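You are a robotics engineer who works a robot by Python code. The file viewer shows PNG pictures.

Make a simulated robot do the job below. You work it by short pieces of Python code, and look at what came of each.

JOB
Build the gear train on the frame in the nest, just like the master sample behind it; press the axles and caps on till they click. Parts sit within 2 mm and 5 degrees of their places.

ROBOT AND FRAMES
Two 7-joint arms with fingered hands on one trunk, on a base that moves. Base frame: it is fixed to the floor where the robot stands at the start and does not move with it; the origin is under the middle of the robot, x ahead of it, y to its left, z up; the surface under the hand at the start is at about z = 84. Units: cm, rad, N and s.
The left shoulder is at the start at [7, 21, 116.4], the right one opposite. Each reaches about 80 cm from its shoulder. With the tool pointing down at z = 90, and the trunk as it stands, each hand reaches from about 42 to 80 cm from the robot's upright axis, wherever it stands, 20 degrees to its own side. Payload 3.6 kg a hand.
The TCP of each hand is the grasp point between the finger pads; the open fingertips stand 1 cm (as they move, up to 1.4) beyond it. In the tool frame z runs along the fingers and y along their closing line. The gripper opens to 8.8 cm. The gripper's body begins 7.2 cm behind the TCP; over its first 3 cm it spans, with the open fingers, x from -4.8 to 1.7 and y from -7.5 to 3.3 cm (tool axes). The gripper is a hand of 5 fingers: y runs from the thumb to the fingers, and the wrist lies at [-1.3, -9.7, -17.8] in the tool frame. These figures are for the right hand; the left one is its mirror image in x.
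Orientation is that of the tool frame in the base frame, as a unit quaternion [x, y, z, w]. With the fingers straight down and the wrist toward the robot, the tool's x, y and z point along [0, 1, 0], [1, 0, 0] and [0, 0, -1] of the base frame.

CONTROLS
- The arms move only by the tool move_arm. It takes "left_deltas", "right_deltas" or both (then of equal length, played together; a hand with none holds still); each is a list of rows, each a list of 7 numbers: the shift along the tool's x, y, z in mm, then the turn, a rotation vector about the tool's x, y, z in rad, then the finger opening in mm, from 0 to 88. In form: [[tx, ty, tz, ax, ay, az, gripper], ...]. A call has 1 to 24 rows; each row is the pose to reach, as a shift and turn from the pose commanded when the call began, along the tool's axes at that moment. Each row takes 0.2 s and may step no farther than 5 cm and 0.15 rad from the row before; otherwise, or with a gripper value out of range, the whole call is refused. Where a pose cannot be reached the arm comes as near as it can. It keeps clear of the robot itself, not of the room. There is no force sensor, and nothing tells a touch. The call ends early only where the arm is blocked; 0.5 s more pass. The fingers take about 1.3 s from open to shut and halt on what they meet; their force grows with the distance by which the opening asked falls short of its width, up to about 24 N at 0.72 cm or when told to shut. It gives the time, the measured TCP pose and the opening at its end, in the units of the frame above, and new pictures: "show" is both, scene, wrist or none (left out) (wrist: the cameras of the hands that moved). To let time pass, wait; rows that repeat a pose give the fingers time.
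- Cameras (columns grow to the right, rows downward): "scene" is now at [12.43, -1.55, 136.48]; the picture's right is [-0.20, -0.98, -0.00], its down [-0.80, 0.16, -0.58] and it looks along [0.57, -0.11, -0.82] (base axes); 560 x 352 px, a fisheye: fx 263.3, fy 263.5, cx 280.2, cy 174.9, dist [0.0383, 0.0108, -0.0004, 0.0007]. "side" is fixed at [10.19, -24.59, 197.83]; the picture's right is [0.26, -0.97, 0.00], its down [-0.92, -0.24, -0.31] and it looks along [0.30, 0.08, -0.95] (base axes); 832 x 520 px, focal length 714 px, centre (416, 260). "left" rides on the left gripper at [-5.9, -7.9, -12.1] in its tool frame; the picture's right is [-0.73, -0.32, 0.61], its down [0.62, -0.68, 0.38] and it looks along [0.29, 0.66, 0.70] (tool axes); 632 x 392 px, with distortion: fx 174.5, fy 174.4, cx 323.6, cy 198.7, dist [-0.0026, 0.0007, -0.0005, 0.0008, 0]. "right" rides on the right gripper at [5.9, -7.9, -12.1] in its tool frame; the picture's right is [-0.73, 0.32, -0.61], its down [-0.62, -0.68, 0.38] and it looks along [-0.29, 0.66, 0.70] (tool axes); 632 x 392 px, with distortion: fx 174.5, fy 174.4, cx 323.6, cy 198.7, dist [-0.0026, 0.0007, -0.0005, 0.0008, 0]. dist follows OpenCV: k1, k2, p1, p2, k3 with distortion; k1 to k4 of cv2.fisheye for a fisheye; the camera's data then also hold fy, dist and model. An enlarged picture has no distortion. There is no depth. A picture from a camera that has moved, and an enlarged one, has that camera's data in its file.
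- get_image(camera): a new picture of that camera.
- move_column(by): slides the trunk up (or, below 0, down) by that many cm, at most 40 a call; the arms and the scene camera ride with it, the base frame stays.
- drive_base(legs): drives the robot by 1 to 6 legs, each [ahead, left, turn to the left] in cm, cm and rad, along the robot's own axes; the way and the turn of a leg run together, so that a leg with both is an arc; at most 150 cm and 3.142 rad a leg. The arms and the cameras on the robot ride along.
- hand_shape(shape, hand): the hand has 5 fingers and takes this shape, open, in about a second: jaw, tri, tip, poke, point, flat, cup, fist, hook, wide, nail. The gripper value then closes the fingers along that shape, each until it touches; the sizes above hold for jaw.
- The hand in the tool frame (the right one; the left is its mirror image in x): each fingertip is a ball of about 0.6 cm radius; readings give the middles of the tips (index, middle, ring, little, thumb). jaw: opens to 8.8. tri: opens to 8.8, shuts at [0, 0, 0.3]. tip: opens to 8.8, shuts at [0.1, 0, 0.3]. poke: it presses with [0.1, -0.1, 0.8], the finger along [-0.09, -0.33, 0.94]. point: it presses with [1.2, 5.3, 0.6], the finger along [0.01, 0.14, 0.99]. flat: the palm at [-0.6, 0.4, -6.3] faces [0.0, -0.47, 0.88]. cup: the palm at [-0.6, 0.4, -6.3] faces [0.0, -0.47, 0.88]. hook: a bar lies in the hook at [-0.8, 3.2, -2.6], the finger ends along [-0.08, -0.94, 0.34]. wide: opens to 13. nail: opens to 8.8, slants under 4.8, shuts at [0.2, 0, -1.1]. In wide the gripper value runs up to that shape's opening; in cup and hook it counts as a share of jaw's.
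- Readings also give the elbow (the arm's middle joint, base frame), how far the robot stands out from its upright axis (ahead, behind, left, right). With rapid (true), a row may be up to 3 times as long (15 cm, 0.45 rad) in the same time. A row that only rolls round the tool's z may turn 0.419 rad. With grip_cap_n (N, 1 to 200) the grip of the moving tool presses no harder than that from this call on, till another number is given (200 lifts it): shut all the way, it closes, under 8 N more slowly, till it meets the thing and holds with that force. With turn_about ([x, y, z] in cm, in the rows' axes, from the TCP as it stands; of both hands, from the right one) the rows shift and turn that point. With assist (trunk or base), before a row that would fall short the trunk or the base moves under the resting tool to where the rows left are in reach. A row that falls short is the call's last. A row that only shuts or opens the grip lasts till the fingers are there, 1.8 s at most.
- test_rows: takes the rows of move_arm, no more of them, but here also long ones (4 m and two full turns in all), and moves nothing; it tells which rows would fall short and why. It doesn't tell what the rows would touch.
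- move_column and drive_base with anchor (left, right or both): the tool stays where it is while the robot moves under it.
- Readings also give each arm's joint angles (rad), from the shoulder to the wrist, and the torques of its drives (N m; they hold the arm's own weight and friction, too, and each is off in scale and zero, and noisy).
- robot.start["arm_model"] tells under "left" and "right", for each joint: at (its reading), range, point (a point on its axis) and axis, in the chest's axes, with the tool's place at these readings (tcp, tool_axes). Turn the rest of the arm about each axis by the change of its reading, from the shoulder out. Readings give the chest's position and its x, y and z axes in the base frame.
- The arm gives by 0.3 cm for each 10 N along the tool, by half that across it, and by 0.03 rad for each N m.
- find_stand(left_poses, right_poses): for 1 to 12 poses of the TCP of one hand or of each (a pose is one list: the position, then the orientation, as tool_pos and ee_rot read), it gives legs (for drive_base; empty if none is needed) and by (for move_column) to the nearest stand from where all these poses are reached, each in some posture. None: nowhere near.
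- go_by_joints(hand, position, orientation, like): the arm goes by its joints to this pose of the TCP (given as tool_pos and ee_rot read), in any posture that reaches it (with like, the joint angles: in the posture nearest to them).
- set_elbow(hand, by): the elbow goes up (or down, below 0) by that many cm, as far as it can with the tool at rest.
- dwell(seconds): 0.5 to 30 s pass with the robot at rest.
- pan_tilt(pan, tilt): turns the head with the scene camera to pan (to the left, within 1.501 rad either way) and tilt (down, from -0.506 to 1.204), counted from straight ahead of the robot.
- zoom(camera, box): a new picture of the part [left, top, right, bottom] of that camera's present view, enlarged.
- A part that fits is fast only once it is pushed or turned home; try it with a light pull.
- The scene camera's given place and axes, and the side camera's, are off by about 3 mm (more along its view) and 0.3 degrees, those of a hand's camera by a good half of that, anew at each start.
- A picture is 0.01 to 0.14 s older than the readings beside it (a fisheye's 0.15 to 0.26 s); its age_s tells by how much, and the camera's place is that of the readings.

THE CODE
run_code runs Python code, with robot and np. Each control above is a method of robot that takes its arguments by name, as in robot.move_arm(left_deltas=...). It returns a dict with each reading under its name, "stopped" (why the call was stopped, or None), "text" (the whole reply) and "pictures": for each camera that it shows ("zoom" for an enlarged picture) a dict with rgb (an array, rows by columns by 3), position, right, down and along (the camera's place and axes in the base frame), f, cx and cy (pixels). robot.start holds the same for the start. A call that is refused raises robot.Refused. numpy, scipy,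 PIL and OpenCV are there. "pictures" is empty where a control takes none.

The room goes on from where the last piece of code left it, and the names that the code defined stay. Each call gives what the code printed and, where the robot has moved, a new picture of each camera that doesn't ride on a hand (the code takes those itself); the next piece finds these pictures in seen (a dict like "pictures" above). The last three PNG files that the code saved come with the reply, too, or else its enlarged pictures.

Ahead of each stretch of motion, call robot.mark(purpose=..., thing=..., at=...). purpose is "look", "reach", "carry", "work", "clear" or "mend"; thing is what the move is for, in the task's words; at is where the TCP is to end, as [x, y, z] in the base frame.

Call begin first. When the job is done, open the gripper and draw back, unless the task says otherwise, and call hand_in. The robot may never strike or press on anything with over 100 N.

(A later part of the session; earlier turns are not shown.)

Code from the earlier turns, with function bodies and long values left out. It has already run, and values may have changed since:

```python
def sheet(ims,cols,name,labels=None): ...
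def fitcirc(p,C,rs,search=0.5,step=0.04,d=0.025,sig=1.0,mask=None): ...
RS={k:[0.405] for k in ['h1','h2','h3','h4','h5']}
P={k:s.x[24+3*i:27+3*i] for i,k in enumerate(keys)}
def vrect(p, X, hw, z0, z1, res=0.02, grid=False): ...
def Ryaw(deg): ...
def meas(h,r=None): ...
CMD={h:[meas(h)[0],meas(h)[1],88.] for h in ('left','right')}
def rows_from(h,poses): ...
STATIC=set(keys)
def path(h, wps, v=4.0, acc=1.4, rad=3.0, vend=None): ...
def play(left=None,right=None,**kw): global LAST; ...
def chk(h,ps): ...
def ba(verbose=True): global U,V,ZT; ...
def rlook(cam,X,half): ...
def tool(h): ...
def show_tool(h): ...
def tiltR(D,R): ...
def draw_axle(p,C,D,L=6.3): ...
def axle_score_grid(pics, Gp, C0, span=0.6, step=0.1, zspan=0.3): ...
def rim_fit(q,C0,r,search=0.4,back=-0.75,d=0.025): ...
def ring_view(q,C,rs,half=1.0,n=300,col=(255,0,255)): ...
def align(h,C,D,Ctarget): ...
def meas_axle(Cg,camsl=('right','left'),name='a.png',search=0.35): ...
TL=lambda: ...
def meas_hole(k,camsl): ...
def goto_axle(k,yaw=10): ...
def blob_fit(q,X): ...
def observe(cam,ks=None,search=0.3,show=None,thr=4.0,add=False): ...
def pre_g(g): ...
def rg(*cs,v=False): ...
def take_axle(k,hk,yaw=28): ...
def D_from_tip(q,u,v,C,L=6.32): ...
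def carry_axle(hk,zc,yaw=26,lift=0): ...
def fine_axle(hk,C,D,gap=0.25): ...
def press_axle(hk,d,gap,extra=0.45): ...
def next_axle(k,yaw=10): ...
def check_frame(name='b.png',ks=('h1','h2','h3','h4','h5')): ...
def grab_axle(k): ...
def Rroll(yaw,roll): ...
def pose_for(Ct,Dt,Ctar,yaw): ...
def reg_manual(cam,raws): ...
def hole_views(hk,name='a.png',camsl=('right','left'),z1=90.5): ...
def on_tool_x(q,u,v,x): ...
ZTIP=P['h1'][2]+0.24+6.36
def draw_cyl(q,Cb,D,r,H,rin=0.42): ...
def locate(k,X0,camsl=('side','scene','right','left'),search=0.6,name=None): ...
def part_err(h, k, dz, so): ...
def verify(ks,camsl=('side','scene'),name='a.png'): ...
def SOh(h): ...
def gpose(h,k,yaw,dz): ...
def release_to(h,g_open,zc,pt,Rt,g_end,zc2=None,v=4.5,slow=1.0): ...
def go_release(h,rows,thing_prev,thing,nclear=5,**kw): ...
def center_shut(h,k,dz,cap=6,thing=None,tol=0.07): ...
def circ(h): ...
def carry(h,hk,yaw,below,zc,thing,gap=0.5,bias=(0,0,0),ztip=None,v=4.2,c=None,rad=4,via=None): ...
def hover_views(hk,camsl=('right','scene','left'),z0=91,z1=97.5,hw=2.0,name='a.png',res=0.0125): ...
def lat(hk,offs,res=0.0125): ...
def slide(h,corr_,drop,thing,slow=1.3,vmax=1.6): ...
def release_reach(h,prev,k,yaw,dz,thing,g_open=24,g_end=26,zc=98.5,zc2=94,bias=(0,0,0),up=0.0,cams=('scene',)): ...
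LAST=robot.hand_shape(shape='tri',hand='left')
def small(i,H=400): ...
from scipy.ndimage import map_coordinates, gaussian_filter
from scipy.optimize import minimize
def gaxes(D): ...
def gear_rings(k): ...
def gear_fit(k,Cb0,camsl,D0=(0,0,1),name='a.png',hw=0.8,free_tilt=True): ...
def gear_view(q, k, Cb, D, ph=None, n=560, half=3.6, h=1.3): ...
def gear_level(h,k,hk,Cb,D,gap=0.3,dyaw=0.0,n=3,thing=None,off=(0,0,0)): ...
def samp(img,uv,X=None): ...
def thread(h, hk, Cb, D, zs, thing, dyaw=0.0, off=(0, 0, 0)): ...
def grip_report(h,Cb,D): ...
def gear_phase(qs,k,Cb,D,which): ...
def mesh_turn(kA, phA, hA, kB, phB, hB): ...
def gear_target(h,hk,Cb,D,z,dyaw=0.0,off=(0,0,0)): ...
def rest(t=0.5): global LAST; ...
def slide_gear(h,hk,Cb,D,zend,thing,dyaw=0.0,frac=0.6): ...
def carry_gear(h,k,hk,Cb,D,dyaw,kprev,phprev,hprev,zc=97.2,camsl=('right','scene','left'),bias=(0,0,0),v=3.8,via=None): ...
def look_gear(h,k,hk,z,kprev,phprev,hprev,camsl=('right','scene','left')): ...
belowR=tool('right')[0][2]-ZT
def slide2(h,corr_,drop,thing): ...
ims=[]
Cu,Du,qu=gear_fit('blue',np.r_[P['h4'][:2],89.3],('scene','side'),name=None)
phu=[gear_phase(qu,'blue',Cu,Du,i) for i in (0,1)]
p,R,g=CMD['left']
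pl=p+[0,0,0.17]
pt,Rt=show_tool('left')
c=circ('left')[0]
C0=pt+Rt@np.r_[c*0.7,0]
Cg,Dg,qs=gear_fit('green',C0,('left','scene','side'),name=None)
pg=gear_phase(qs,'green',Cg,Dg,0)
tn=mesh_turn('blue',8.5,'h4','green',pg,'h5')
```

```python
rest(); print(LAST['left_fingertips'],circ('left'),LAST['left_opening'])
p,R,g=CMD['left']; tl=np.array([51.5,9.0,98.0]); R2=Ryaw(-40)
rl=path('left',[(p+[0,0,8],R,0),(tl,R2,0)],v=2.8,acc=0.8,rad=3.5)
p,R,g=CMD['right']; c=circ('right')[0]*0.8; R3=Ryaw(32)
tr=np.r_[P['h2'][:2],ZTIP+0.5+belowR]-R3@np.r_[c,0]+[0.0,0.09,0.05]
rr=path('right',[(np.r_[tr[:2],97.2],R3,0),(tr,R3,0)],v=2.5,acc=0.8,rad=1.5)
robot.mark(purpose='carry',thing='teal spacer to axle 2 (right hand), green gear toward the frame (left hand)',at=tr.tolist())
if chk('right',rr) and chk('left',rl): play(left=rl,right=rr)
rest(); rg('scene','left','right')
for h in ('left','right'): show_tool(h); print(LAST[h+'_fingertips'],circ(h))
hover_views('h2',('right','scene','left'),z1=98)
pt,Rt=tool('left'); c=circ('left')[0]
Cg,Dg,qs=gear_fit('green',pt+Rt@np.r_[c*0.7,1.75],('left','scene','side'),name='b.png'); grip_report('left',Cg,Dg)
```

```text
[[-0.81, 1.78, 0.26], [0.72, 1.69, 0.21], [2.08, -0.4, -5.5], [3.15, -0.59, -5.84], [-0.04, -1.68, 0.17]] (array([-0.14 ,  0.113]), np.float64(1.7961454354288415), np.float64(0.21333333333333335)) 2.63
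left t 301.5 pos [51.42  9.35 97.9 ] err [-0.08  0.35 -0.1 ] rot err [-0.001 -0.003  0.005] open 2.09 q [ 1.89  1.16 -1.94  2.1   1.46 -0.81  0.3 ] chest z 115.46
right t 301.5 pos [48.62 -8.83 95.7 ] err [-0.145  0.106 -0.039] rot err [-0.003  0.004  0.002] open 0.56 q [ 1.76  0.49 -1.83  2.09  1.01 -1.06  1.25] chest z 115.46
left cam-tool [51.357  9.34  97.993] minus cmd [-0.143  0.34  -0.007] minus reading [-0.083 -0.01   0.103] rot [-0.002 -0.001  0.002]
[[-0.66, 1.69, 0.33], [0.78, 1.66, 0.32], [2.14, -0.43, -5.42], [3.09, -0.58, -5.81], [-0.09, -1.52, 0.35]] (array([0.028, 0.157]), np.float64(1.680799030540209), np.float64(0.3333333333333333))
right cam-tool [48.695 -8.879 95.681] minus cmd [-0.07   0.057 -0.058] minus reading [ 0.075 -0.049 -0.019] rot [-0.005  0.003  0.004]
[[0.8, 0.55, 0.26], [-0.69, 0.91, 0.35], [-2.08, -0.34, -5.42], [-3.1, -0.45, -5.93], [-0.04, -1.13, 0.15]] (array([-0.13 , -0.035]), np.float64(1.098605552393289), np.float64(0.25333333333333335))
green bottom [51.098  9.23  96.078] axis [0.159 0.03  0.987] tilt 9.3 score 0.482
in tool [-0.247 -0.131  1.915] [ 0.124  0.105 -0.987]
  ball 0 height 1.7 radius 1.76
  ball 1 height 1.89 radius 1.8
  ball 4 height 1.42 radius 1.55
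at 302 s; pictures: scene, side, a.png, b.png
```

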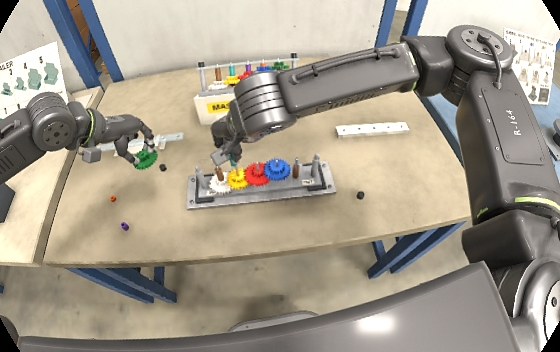

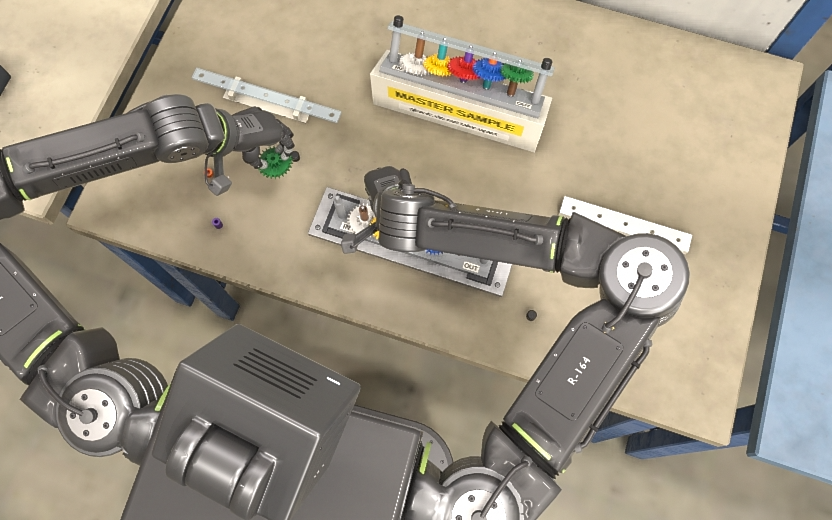

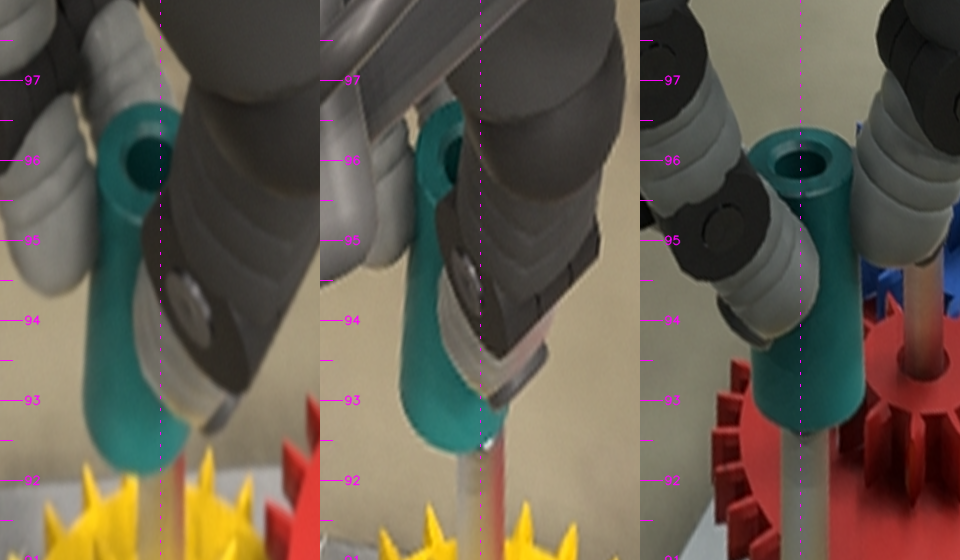

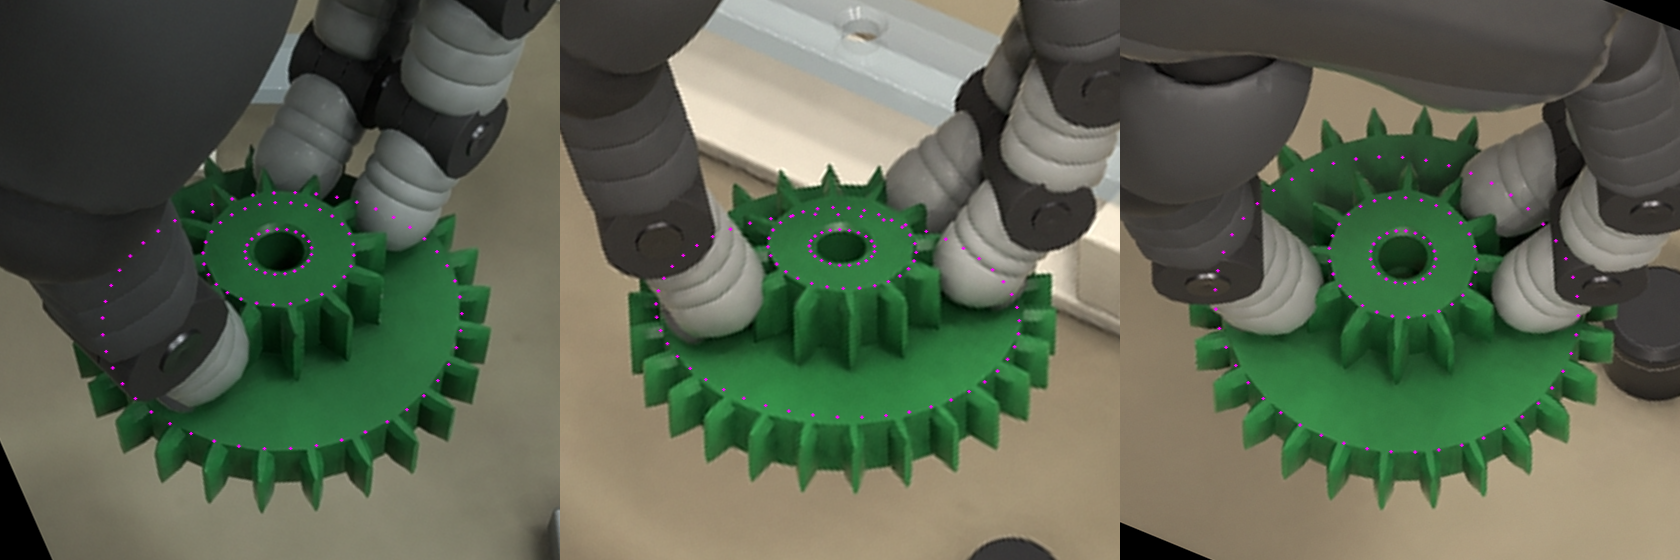

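```python
o=lat('h2',dict(right=-23,scene=-27,left=5))
tl_=lat('h2',dict(right=14,scene=16,left=-7))/2.7
def slide3(h,hk,o,tilt,zb,zseat,thing):
    # zb: height of the part's bottom now; o: its offset from the axle; tilt: lean of its axis
    Cb=np.r_[P[hk][:2]+o[:2],zb]; D=np.r_[tilt[:2],1.0]; D/=np.linalg.norm(D)
    p,R=tool(h); Rc=tiltR(D,np.eye(3)).T; c0=list(CMD[h]); e0=meas(h)[0][2]-c0[0][2]
    pose=lambda z:(c0[0]+(np.r_[P[hk][:2],z]+Rc@(p-Cb)-p),Rc@c0[1],c0[2])
    drop=zb-zseat
    segs=[[0.15,0.5,1.1,1.8,2.5],list(np.linspace(2.5,drop,max(2,int(np.ceil((drop-2.5)/0.9)))+1)[1:])] if drop>2.9 else [[0.15,0.5,1.0]+list(np.linspace(1.0,drop,4)[1:])]
    robot.mark(purpose='carry',thing=thing,at=pose(zseat)[0].tolist())
    for sg in segs:
        play(**{h:[pose(zb-z) for z in sg]})
        e=meas(h)[0][2]-CMD[h][0][2]-e0
        if e>0.35: print('BLOCKED',e); break
    print(LAST[h+'_fingertips']); rg('scene','left','right'); return show_tool(h)
pt,Rt=slide3('right','h2',o,tl_*0.8,95.68-belowR-0.05,89.3+0.15,'teal spacer down axle 2')
hover_views('h2',('right','scene','left'),z0=86,z1=95,hw=4,res=0.02)
```

```text
offset [-0.188  0.317] resid [-0.007  0.007  0.001]
offset [ 0.165 -0.191] resid [-0.003  0.003  0.001]
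right t 304.3 pos [48.9  -9.14 93.13] err [ 0.06  -0.018 -0.109] rot err [0.002 0.001 0.004] open 0.56 q [ 1.73  0.46 -1.89  2.09  0.88 -1.09  1.3 ] chest z 115.73
right t 305.1 pos [48.91 -9.16 91.7 ] err [ 0.07  -0.038 -0.122] rot err [0.002 0.004 0.004] open 0.63 q [ 1.7   0.45 -1.9   2.09  0.84 -1.08  1.31] chest z 115.73
[[0.8, 0.55, 0.26], [-0.82, 0.82, 0.31], [-2.11, -0.32, -5.54], [-3.1, -0.45, -5.93], [0.11, -1.06, 0.18]]
right cam-tool [48.878 -9.176 91.792] minus cmd [ 0.038 -0.054 -0.03 ] minus reading [-0.032 -0.016  0.092] rot [0.    0.004 0.003]
at 305 s; pictures: scene, side, a.png
```

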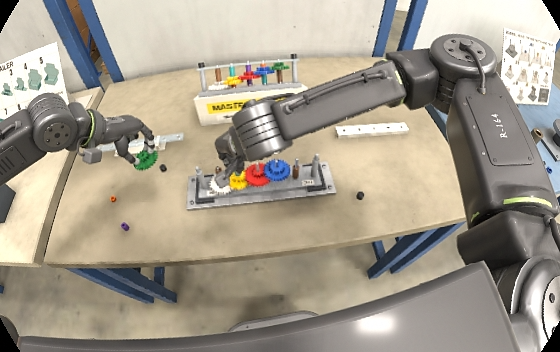

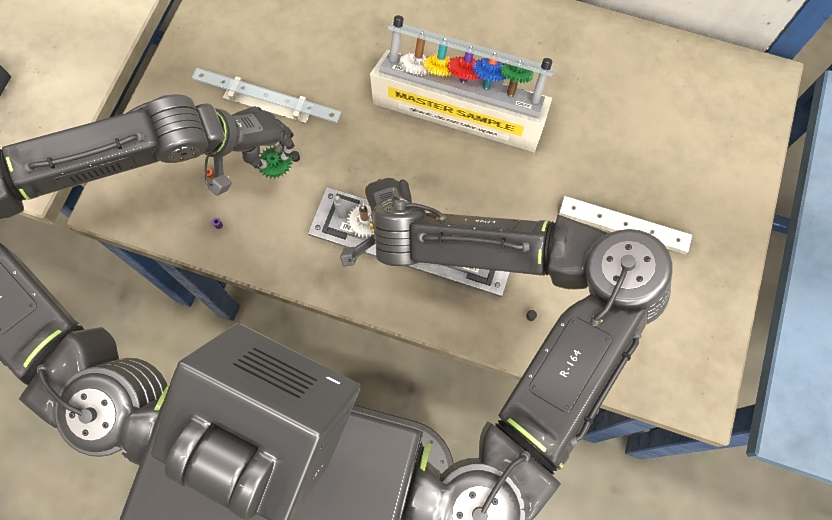

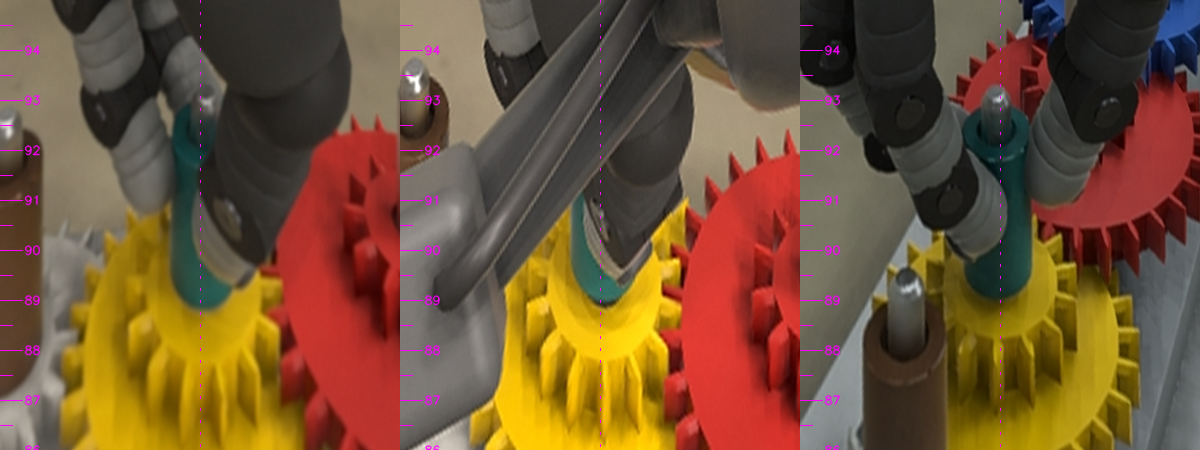

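```python
def gear_fit(k,Cb0,camsl,D0=(0,0,1),name='a.png',hw=0.8):
    qs=[rlook(cc,np.asarray(Cb0)+[0,0,1.0],4.2) for cc in camsl]
    t=np.linspace(0,2*np.pi,200,endpoint=False)
    def unpack(x):
        D=np.array([x[3],x[4],1.]); D/=np.linalg.norm(D); return x[:3]-D*1.3,D
    def score(x,ims,meds,d):
        Cb,D=unpack(x); a,b=gaxes(D); e=np.cos(t)[:,None]*a+np.sin(t)[:,None]*b; s=0
        for q,im,med in zip(qs,ims,meds):
            for r,h,w in gear_rings(k):
                if r<0.5: r=0.36; sg=-1; h=1.74
                else: sg=1
                A=samp(im,q,Cb+D*h+e*(r-sg*d)); B=samp(im,q,Cb+D*h+e*(r+sg*d))
                ca=A/np.linalg.norm(A+1e-3,axis=1,keepdims=True); wt=np.exp(-(np.linalg.norm(ca-med,axis=1)/0.12)**2)
                g=np.linalg.norm(A-B,axis=1)/(np.linalg.norm(A,axis=1)+15)
                cb=B/np.linalg.norm(B+1e-3,axis=1,keepdims=True); same=np.exp(-(np.linalg.norm(cb-med,axis=1)/0.12)**2)
                g=np.where(B.sum(1)>A.sum(1),g*(1-same),g)
                s+=w*(wt*np.clip(g,0,0.22)).mean()
        return s
    D0=np.asarray(D0,float); x=np.r_[np.asarray(Cb0)+D0*1.3,D0[:2]/D0[2]]
    for sig,d,st in ((0.10,0.13,0.15),(0.05,0.07,0.07),(0.02,0.04,0.03)):
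        ims=[];meds=[]; Cb,D=unpack(x); a,b=gaxes(D); e=np.cos(t)[:,None]*a+np.sin(t)[:,None]*b
        for q in qs:
            pxcm=q['f']/np.linalg.norm(q['position']-x[:3]); im=gaussian_filter(q['rgb'].astype(float),(sig*pxcm,sig*pxcm,0)); ims.append(im)
            S=np.vstack([samp(im,q,Cb+D*1.8+e*0.68),samp(im,q,Cb+D*0.8+e*2.05)]); S=S/np.linalg.norm(S+1e-3,axis=1,keepdims=True)
            sat=S.max(1)-S.min(1); m=np.median(S[sat>=np.percentile(sat,60)],0) if k!='white' else np.median(S,0); meds.append(m/np.linalg.norm(m))
        sx=np.vstack([x,x+np.diag([st,st,st,st/2,st/2])])
        x=minimize(lambda x:-score(x,ims,meds,d),x,method='Nelder-Mead',options=dict(initial_simplex=sx,xatol=0.003,fatol=1e-5,maxfev=500)).x
    Cb,D=unpack(x); print(k,'bottom',Cb,'axis',D,'tilt',np.degrees(np.arccos(D[2])).round(1),'score',round(score(x,ims,meds,d),3))
    if name: sheet([gear_view(q,k,Cb,D) for q in qs],len(qs),name)
    return Cb,D,qs
rg('side')
pt,Rt=tool('left'); c=circ('left')[0]; print(LAST['left_fingertips'])
Cg,Dg,qs=gear_fit('green',pt+Rt@np.r_[c*0.7,1.75],('left','scene','side'),name=None); grip_report('left',Cg,Dg)
pg=gear_phase(qs,'green',Cg,Dg,0); tn=mesh_turn('blue',8.5,'h4','green',pg,'h5'); print('turn',tn)
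sheet([gear_view(q,'green',Cg,Dg,(pg,None),n=600,half=3.8) for q in qs],3,'a.png')
```

```text
[[-0.66, 1.69, 0.33], [0.78, 1.66, 0.32], [2.14, -0.43, -5.42], [3.09, -0.58, -5.81], [0.02, -1.64, 0.17]]
green bottom [51.364  9.295 96.108] axis [0.022 0.019 1.   ] tilt 1.6 score 1.407
in tool [-0.043  0.035  1.874] [ 0.027  0.007 -1.   ]
  ball 0 height 1.54 radius 1.77
  ball 1 height 1.59 radius 1.79
  ball 4 height 1.69 radius 1.69
green wheel [(4.4, 0.014), (4.6, 0.055), (4.4, 0.057)] pitch 13.8
turn -1.678572599776282
at 305 s; pictures: a.png
```

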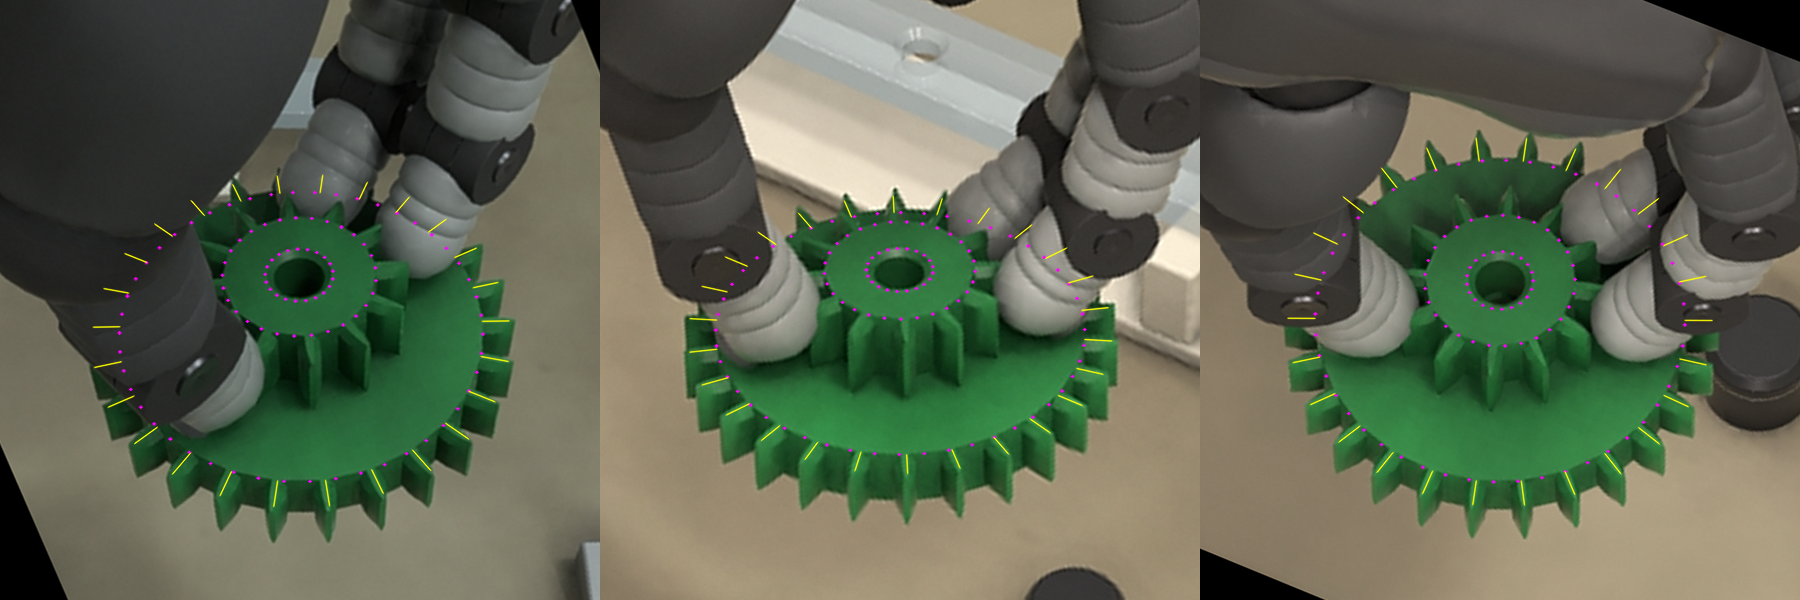

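```python
p,R,_=CMD['right']
pw_=np.array([43.5,-37.0,97.5]); Rw=Ryaw(42)
keep=list(CMD['right']); CMD['right'][2]=24
rr=path('right',[(p+[0,0,6.2],R,24),(pw_,Rw,26)],v=4.2,acc=1.4,rad=3.0); CMD['right']=keep
pl,Rl=gear_target('left','h5',Cg,Dg,ZTIP+0.45,dyaw=-1.7)
rl=[tuple(CMD['left'])]*5+path('left',[(np.r_[pl[:2],97.0],Rl,0),(pl,Rl,0)],v=3.5,acc=1.0,rad=2.0)
print(len(rr),len(rl))
for a,b in zip(rr+[rr[-1]]*20,rl): print(a[0].round(1),b[0].round(1))
print(chk('left',rl+[(pl-[0,0,3.2],Rl,0)]),chk('right',rr+[(gpose('right','capB',42,0.55)[0],Rw,26)]))
```

```text
11 18
[48.8 -9.1 92.6] [51.5  9.  98. ]
[48.8 -9.1 94.7] [51.5  9.  98. ]
[ 48.6 -10.3  97.7] [51.5  9.  98. ]
[ 47.8 -14.3  97.9] [51.5  9.  98. ]
[ 47.1 -18.4  97.8] [51.5  9.  98. ]
[ 46.3 -22.4  97.8] [51.4  8.4 98. ]
[ 45.5 -26.5  97.7] [51.3  6.8 97.9]
[ 44.7 -30.5  97.6] [51.   4.3 97.8]
[ 44.1 -34.   97.6] [50.6  1.  97.7]
[ 43.7 -36.1  97.5] [50.2 -2.4 97.6]
[ 43.5 -37.   97.5] [49.9 -5.8 97.5]
[ 43.5 -37.   97.5] [49.5 -9.2 97.4]
[ 43.5 -37.   97.5] [ 49.1 -12.6  97.3]
[ 43.5 -37.   97.5] [ 48.8 -15.9  97.2]
[ 43.5 -37.   97.5] [ 48.4 -19.2  97.1]
[ 43.5 -37.   97.5] [ 48.1 -21.6  97. ]
[ 43.5 -37.   97.5] [ 48.1 -22.1  95.8]
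[ 43.5 -37.   97.5] [ 48.1 -22.1  95.3]
TEST left hand would fall short: row 13, 14, 15, 16, 17, 18, 19 (row 13: the arm would meet the other arm; short by 1.7 cm and 0.0 rad; the last pose is in reach with the trunk moved by 15.0 cm; with assist the robot looks for a place from which the rows are in reach)
False True
at 305 s; pictures: scene, side
```

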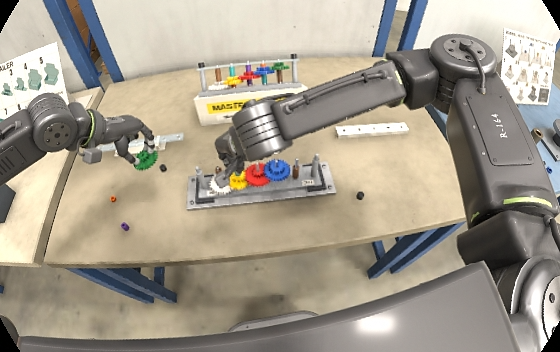

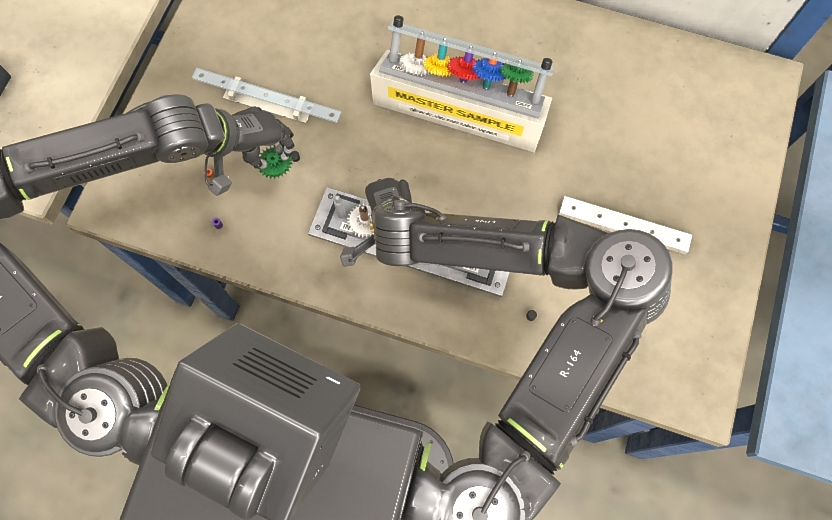

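```python
def chk2(rl,rr):
    N=max(len(rl),len(rr)); rl=rl+[rl[-1]]*(N-len(rl)); rr=rr+[rr[-1]]*(N-len(rr))
    idx=sorted(set(np.linspace(0,N-1,min(24,N)).round().astype(int)))
    t=robot.test_rows(left_deltas=rows_from('left',[rl[i] for i in idx]),right_deltas=rows_from('right',[rr[i] for i in idx]))['text']
    ok='fall short' not in t
    if not ok: print(t[:900])
    return ok
ok=chk2(rl+[(pl-[0,0,3.2],Rl,0)],rr); print(ok)
if ok:
    robot.mark(purpose='clear',thing='teal spacer on axle 2',at=p.tolist())
    play(right=[(p,R,24)])
    robot.mark(purpose='carry',thing='green gear to axle 5 (left hand); right hand draws back',at=pl.tolist())
    play(left=rl,right=rr)
    rest(); rg('scene','left','right'); show_tool('left'); print(LAST['left_fingertips'])
    Cg,Dg,tn=look_gear('left','green','h5',ZTIP+0.45,'blue',8.5,'h4',('left','scene','right'))
```

```text
True
right t 306.7 pos [48.9  -9.15 91.71] err [ 0.06  -0.028 -0.112] rot err [0.002 0.001 0.004] open 2.47 q [ 1.7   0.45 -1.9   2.09  0.84 -1.08  1.31] chest z 115.73
left t 311.7 pos [ 47.76 -21.87  95.29] err [-0.317  0.211  0.021] rot err [ 0.001 -0.004 -0.003] open 2.05 q [ 1.76  0.2  -1.82  1.89  1.04 -1.    1.18] chest z 115.38
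right t 311.7 pos [ 43.47 -37.01  97.51] err [-0.03 -0.01  0.01] rot err [ 0.002 -0.001  0.002] open 2.41 q [ 1.9   1.55 -1.91  2.3   1.56 -0.92  0.03] chest z 115.38
left cam-tool [ 47.893 -21.806  95.355] minus cmd [-0.183  0.275  0.086] minus reading [0.103 0.084 0.045] rot [ 0.001 -0.002 -0.005]
[[-0.67, 1.61, 0.24], [0.68, 1.58, 0.27], [2.11, -0.42, -5.3], [2.97, -0.51, -5.7], [0.05, -1.62, 0.12]]
green bottom [ 47.941 -21.834  93.483] axis [-0.015 -0.022  1.   ] tilt 1.5 score 1.192
offset [-0.04  -0.082  7.156]
in tool [-0.046  0.044  1.872] [ 0.005  0.009 -1.   ]
  ball 0 height 1.64 radius 1.68
  ball 1 height 1.62 radius 1.68
  ball 4 height 1.74 radius 1.68
green wheel [(0.0, 0.0), (0.0, 0.0), (3.1, 0.039)] pitch 13.8
turn -0.31118231047369815
at 312 s; pictures: scene, side, a.png
```

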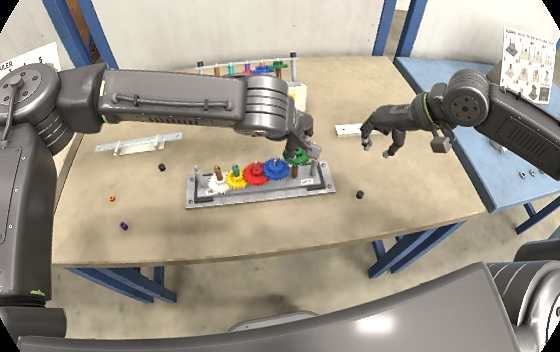

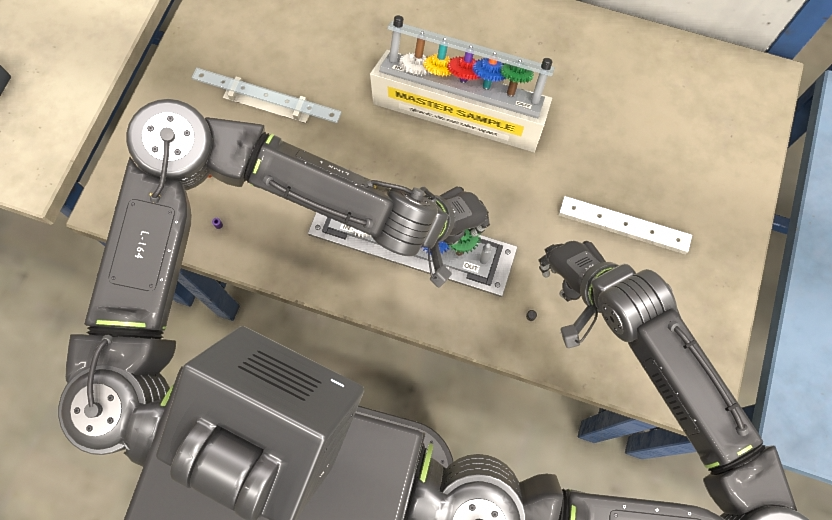

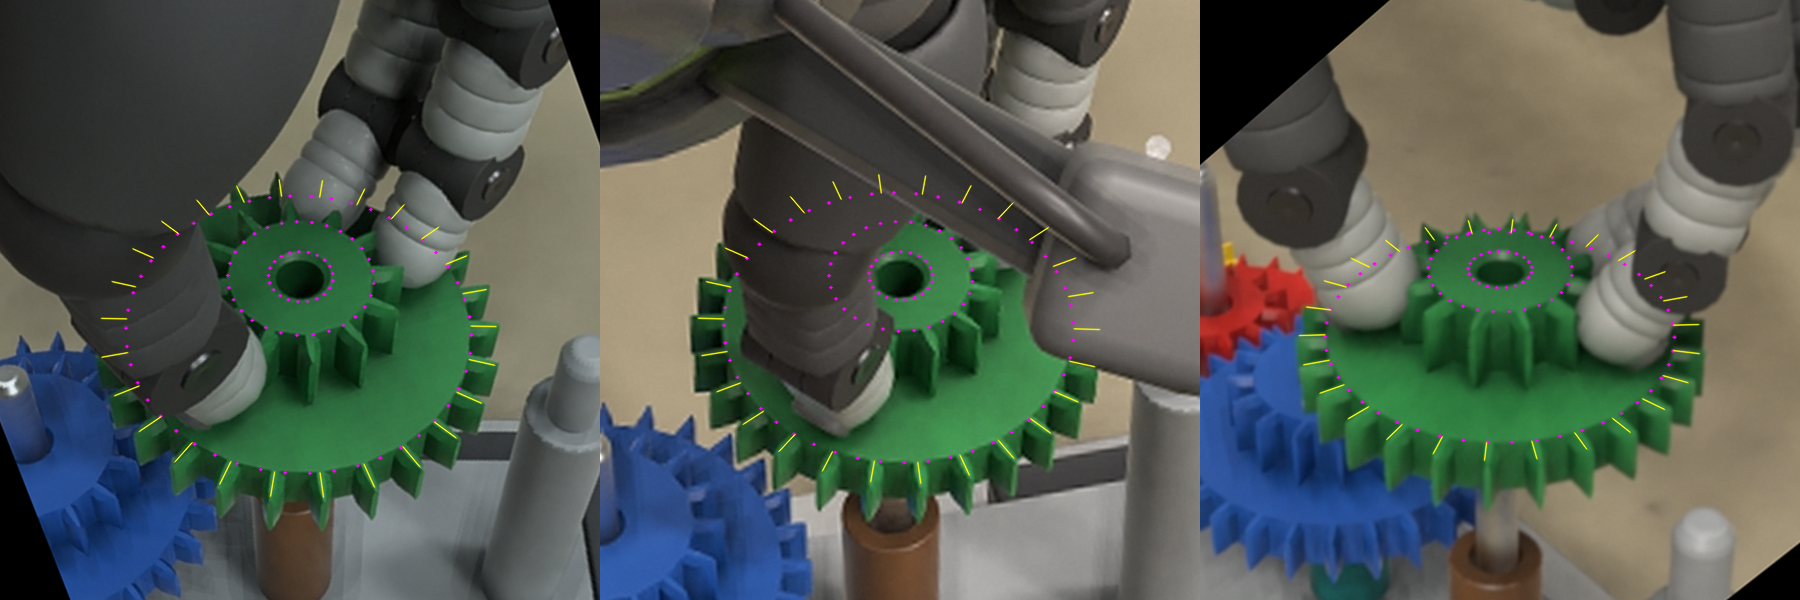

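```python
thread('left','h5',Cg,Dg,[93.25,92.95,92.6,92.2],'green gear onto axle 5',dyaw=tn*0.7)
rest(); rg('scene','left','right')
Cg,Dg,tn=look_gear('left','green','h5',92.25,'blue',8.5,'h4',('left','scene','right'))
if abs(Cg[2]-92.2)<0.2 and Dg[2]>0.9988 and abs(tn)<2.5 and circ('left')[1]>1.55:
    slide_gear('left','h5',Cg,Dg,90.36,'green gear down axle 5 into mesh',dyaw=tn*0.7)
    Cg,Dg,tn=look_gear('left','green','h5',90.36,'blue',8.5,'h4',('left','scene','right'))
```

```text
left t 313.5 pos [ 48.04 -21.71  93.99] err [-0.104  0.249  0.004] rot err [-0.001 -0.003  0.001] open 2.05 q [ 1.72  0.21 -1.83  1.88  1.01 -0.97  1.19] chest z 115.38
left cam-tool [ 47.955 -21.665  94.095] minus cmd [-0.189  0.294  0.109] minus reading [-0.085  0.045  0.105] rot [ 0.001 -0.004 -0.001]
[[-0.67, 1.61, 0.24], [0.68, 1.58, 0.27], [2.11, -0.42, -5.3], [2.97, -0.51, -5.7], [0.05, -1.62, 0.12]]
green bottom [ 48.005 -21.744  92.191] axis [-0.003  0.004  1.   ] tilt 0.3 score 1.195
offset [0.025 0.008 5.865]
in tool [-0.028  0.069  1.915] [ 0.007  0.006 -1.   ]
  ball 0 height 1.68 radius 1.67
  ball 1 height 1.66 radius 1.66
  ball 4 height 1.79 radius 1.7
green wheel [(3.7, 0.015), (-3.9, 0.004), (3.5, 0.064)] pitch 13.8
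turn -0.7820913603795518
left t 315.3 pos [ 48.02 -21.81  92.15] err [-0.113  0.158 -0.005] rot err [-0.003 -0.004  0.002] open 2.05 q [ 1.68  0.21 -1.85  1.87  0.96 -0.96  1.19] chest z 115.38
left t 315.8 pos [ 48.02 -21.81  92.14] err [-0.113  0.158 -0.015] rot err [-0.003 -0.004  0.002] open 2.05 q [ 1.68  0.21 -1.85  1.87  0.96 -0.96  1.19] chest z 115.37
left cam-tool [ 47.996 -21.754  92.179] minus cmd [-0.136  0.214  0.024] minus reading [-0.024  0.056  0.039] rot [-0.002 -0.003 -0.001]
[[-0.67, 1.61, 0.24], [0.68, 1.58, 0.27], [2.11, -0.42, -5.3], [2.97, -0.51, -5.7], [0.05, -1.62, 0.12]]
green bottom [ 47.951 -21.778  90.384] axis [ 0.011 -0.003  1.   ] tilt 0.6 score 0.944
offset [-0.03  -0.026  4.057]
in tool [-0.056 -0.033  1.795] [ 0.009  0.019 -1.   ]
  ball 0 height 1.58 radius 1.73
  ball 1 height 1.56 radius 1.74
  ball 4 height 1.65 radius 1.62
green wheel [(3.9, 0.027), (-6.3, 0.007), (4.1, 0.06)] pitch 13.8
turn -1.4344251308019333
at 316 s; pictures: scene, side, a.png
```

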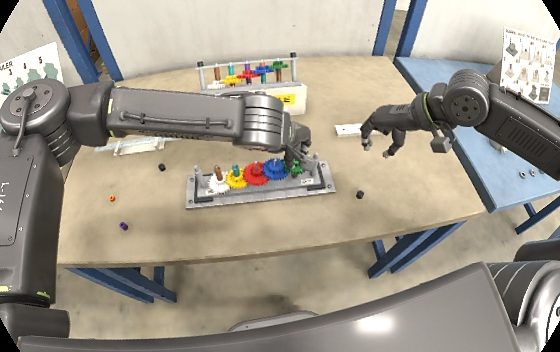

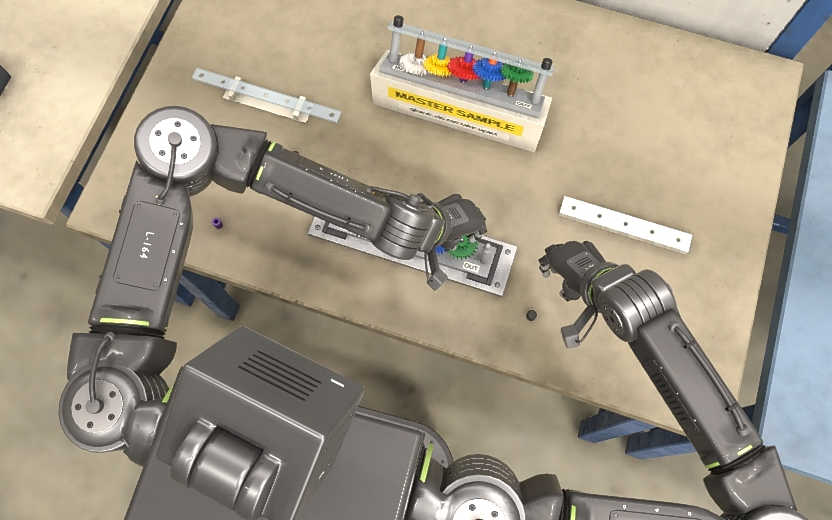

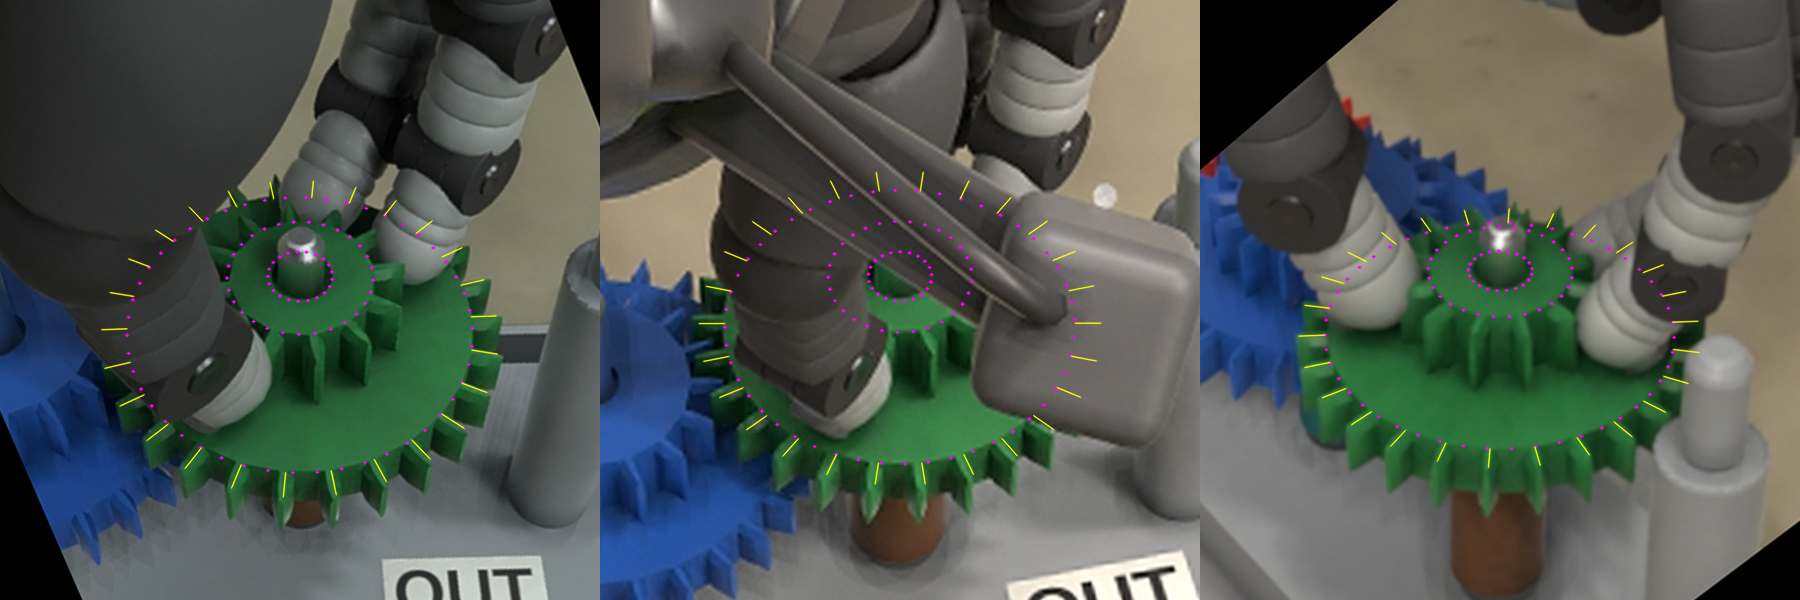

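```python
rg('side'); verify(['puA','orA'],('side','scene'),'c.png')
SO=[0.0,0.0,0.3]
ims=release_reach('left','green gear on axle 5','puA',-36,0.62,'purple spacer for axle 3',g_open=40,g_end=26,zc=97.8,zc2=96.5,bias=np.array([0.15,-0.25,0]))
print(LAST['left_fingertips'])
sheet(ims,2,'a.png')
rg('side')
Cg,Dg,qg=gear_fit('green',np.r_[P['h5'][:2],90.2],('scene','right','side'),name=None); print(Cg-P['h5'])
sheet([gear_view(q,'green',Cg,Dg,None,n=600,half=4.6) for q in qg],3,'b.png')
```

```text
puA side [0. 0. 0.] 7.1
puA scene [-0.    0.01  0.  ] 6.3
orA side [-0.5  -0.43  0.  ] 3.0
orA scene [-0.   -0.01  0.  ] 6.8
left t 317.2 pos [ 48.02 -21.81  92.15] err [-0.113  0.158 -0.005] rot err [-0.003 -0.004  0.002] open 3.88 q [ 1.68  0.21 -1.85  1.87  0.96 -0.96  1.19] chest z 115.38
left t 321.8 pos [42.98 18.77 85.43] err [ 0.001  0.201 -0.144] rot err [-0.003 -0.004  0.   ] open 2.6 q [ 1.65  1.54 -2.1   2.21  1.18 -0.56  0.16] chest z 115.37
left cam-tool [42.841 18.793 85.574] minus cmd [-0.139  0.225 -0.   ] minus reading [-0.139  0.023  0.144] rot [-0.    -0.003 -0.001]
left puA own-camera fit [0. 0. 0.] 5.3 part in tool [ 0.013 -0.025  0.3  ]
[ 0.013 -0.025 -0.   ]
[[-0.68, 1.88, 0.29], [0.71, 1.97, 0.3], [2.15, -0.61, -4.57], [3.04, -0.74, -5.17], [-0.02, -1.93, 0.33]]
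green bottom [ 47.908 -21.766  90.19 ] axis [0.01  0.001 1.   ] tilt 0.6 score 1.599
[-0.072 -0.014  3.864]
at 322 s; pictures: scene, side, c.png, a.png, b.png
```

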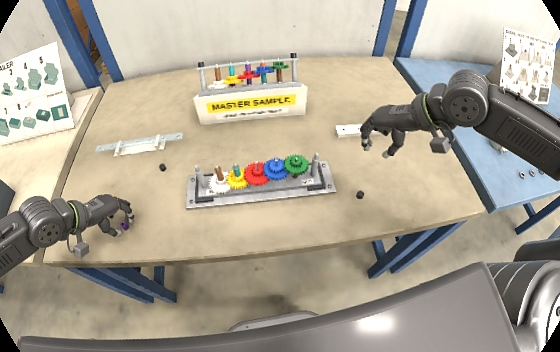

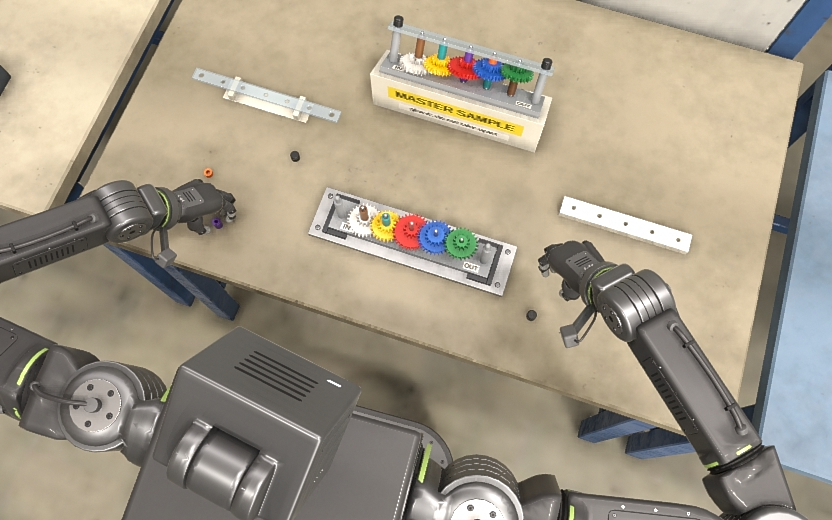

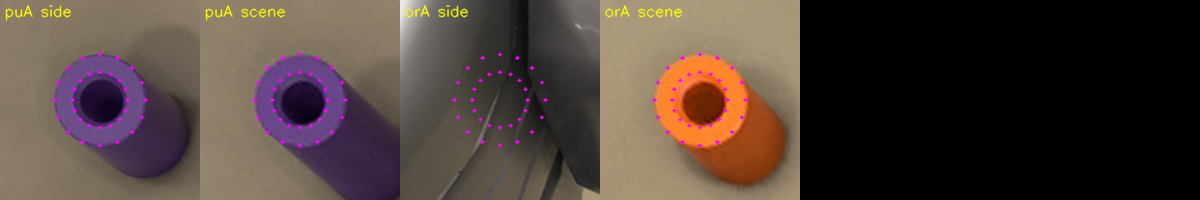

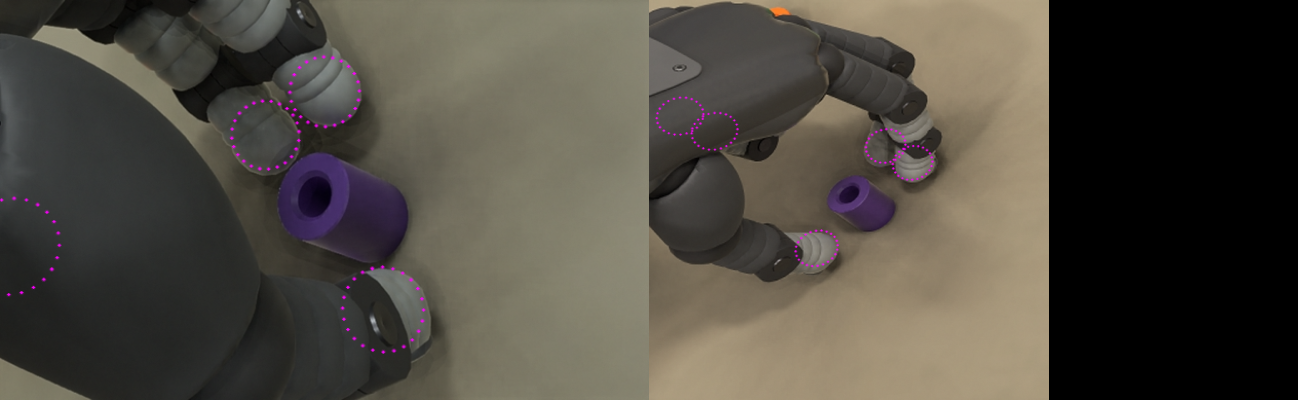

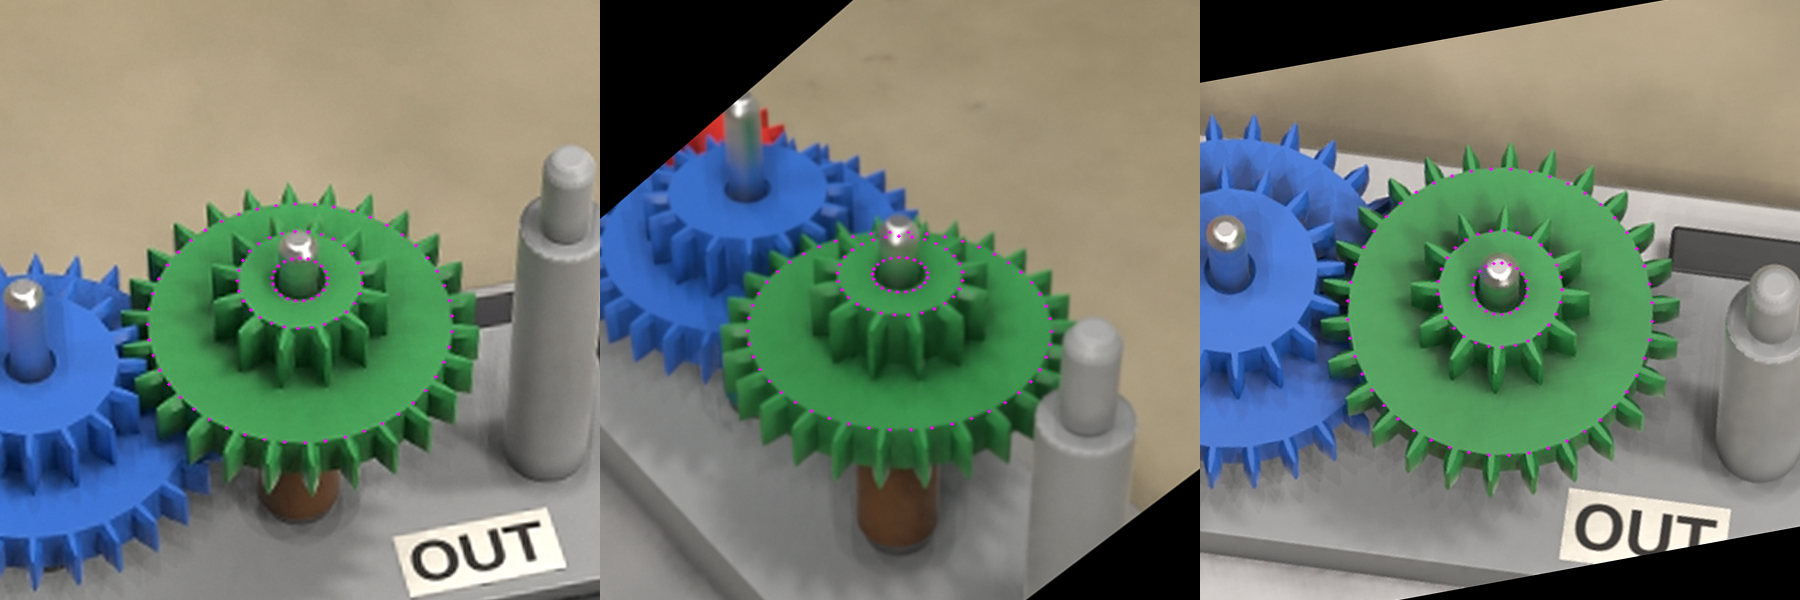

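```python
pt,Rt=center_shut('left','puA',0.62,cap=6,thing='purple spacer for axle 3',tol=0.12)
c,r,zc_=circ('left'); print(c,r); belowL=pt[2]-ZT
if 0.9<r<1.35:
    pt,Rt=carry('left','h3',-36,belowL,97.0,'purple spacer to axle 3',bias=np.array([0.16,-0.27,-0.05]),c=c*0.6,rad=3.0,v=4.0)
    rest(); rg('scene','left','right'); pt,Rt=show_tool('left')
    hover_views('h3',('left','scene','side'),z1=97.5)
    q=rlook('left',pt,2.5); Ct=pt+Rt@np.r_[circ('left')[0],belowL-1.8]; Cc,sc=fitcirc(q,Ct,RS['puA'],search=0.3,step=0.03,d=0.03); print('top by circumcentre',Ct-P['h3'],'by own camera',Cc-P['h3'],sc)
```

```text
left puA own-camera fit [0. 0. 0.] 5.6 part in tool [ 0.013 -0.025  0.3  ]
left t 323.2 pos [43.   18.78 85.43] err [ 0.021  0.211 -0.144] rot err [-0.003 -0.004  0.   ] open 0.52 q [ 1.65  1.54 -2.1   2.21  1.19 -0.56  0.16] chest z 115.37
[[-0.75, 0.82, 0.44], [0.72, 0.89, 0.31], [2.02, -0.63, -4.91], [3.03, -0.67, -5.4], [0.0, -0.98, 0.17]]
left cam-tool [42.844 18.845 85.586] minus cmd [-0.136  0.277  0.011] minus reading [-0.156  0.065  0.156] rot [ 0.    -0.004 -0.001]
[0.022 0.085] 1.0654924271910142
left t 327.3 pos [ 48.47 -13.61  94.83] err [-0.138  0.207 -0.038] rot err [-0.003 -0.004  0.   ] open 0.42 q [ 1.72  0.46 -1.82  2.06  0.99 -1.02  1.2 ] chest z 115.3
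[[-0.78, 0.66, 0.4], [0.72, 0.89, 0.31], [2.03, -0.39, -5.52], [3.1, -0.39, -5.9], [0.09, -0.96, 0.27]] (array([0.077, 0.077]), np.float64(1.0367515828361475), np.float64(0.32666666666666666))
left cam-tool [ 48.512 -13.527  94.9  ] minus cmd [-0.096  0.29   0.032] minus reading [0.042 0.083 0.07 ] rot [ 0.    -0.003 -0.001]
left cam-tool [ 48.44  -13.431  94.915] minus cmd [-0.168  0.387  0.047] minus reading [-0.04   0.069  0.095] rot [-0.    -0.003 -0.001]
top by circumcentre [0.05  0.154 8.897] by own camera [0.084 0.123 8.897] 5.1317352736415796
at 328 s; pictures: scene, side, a.png
```

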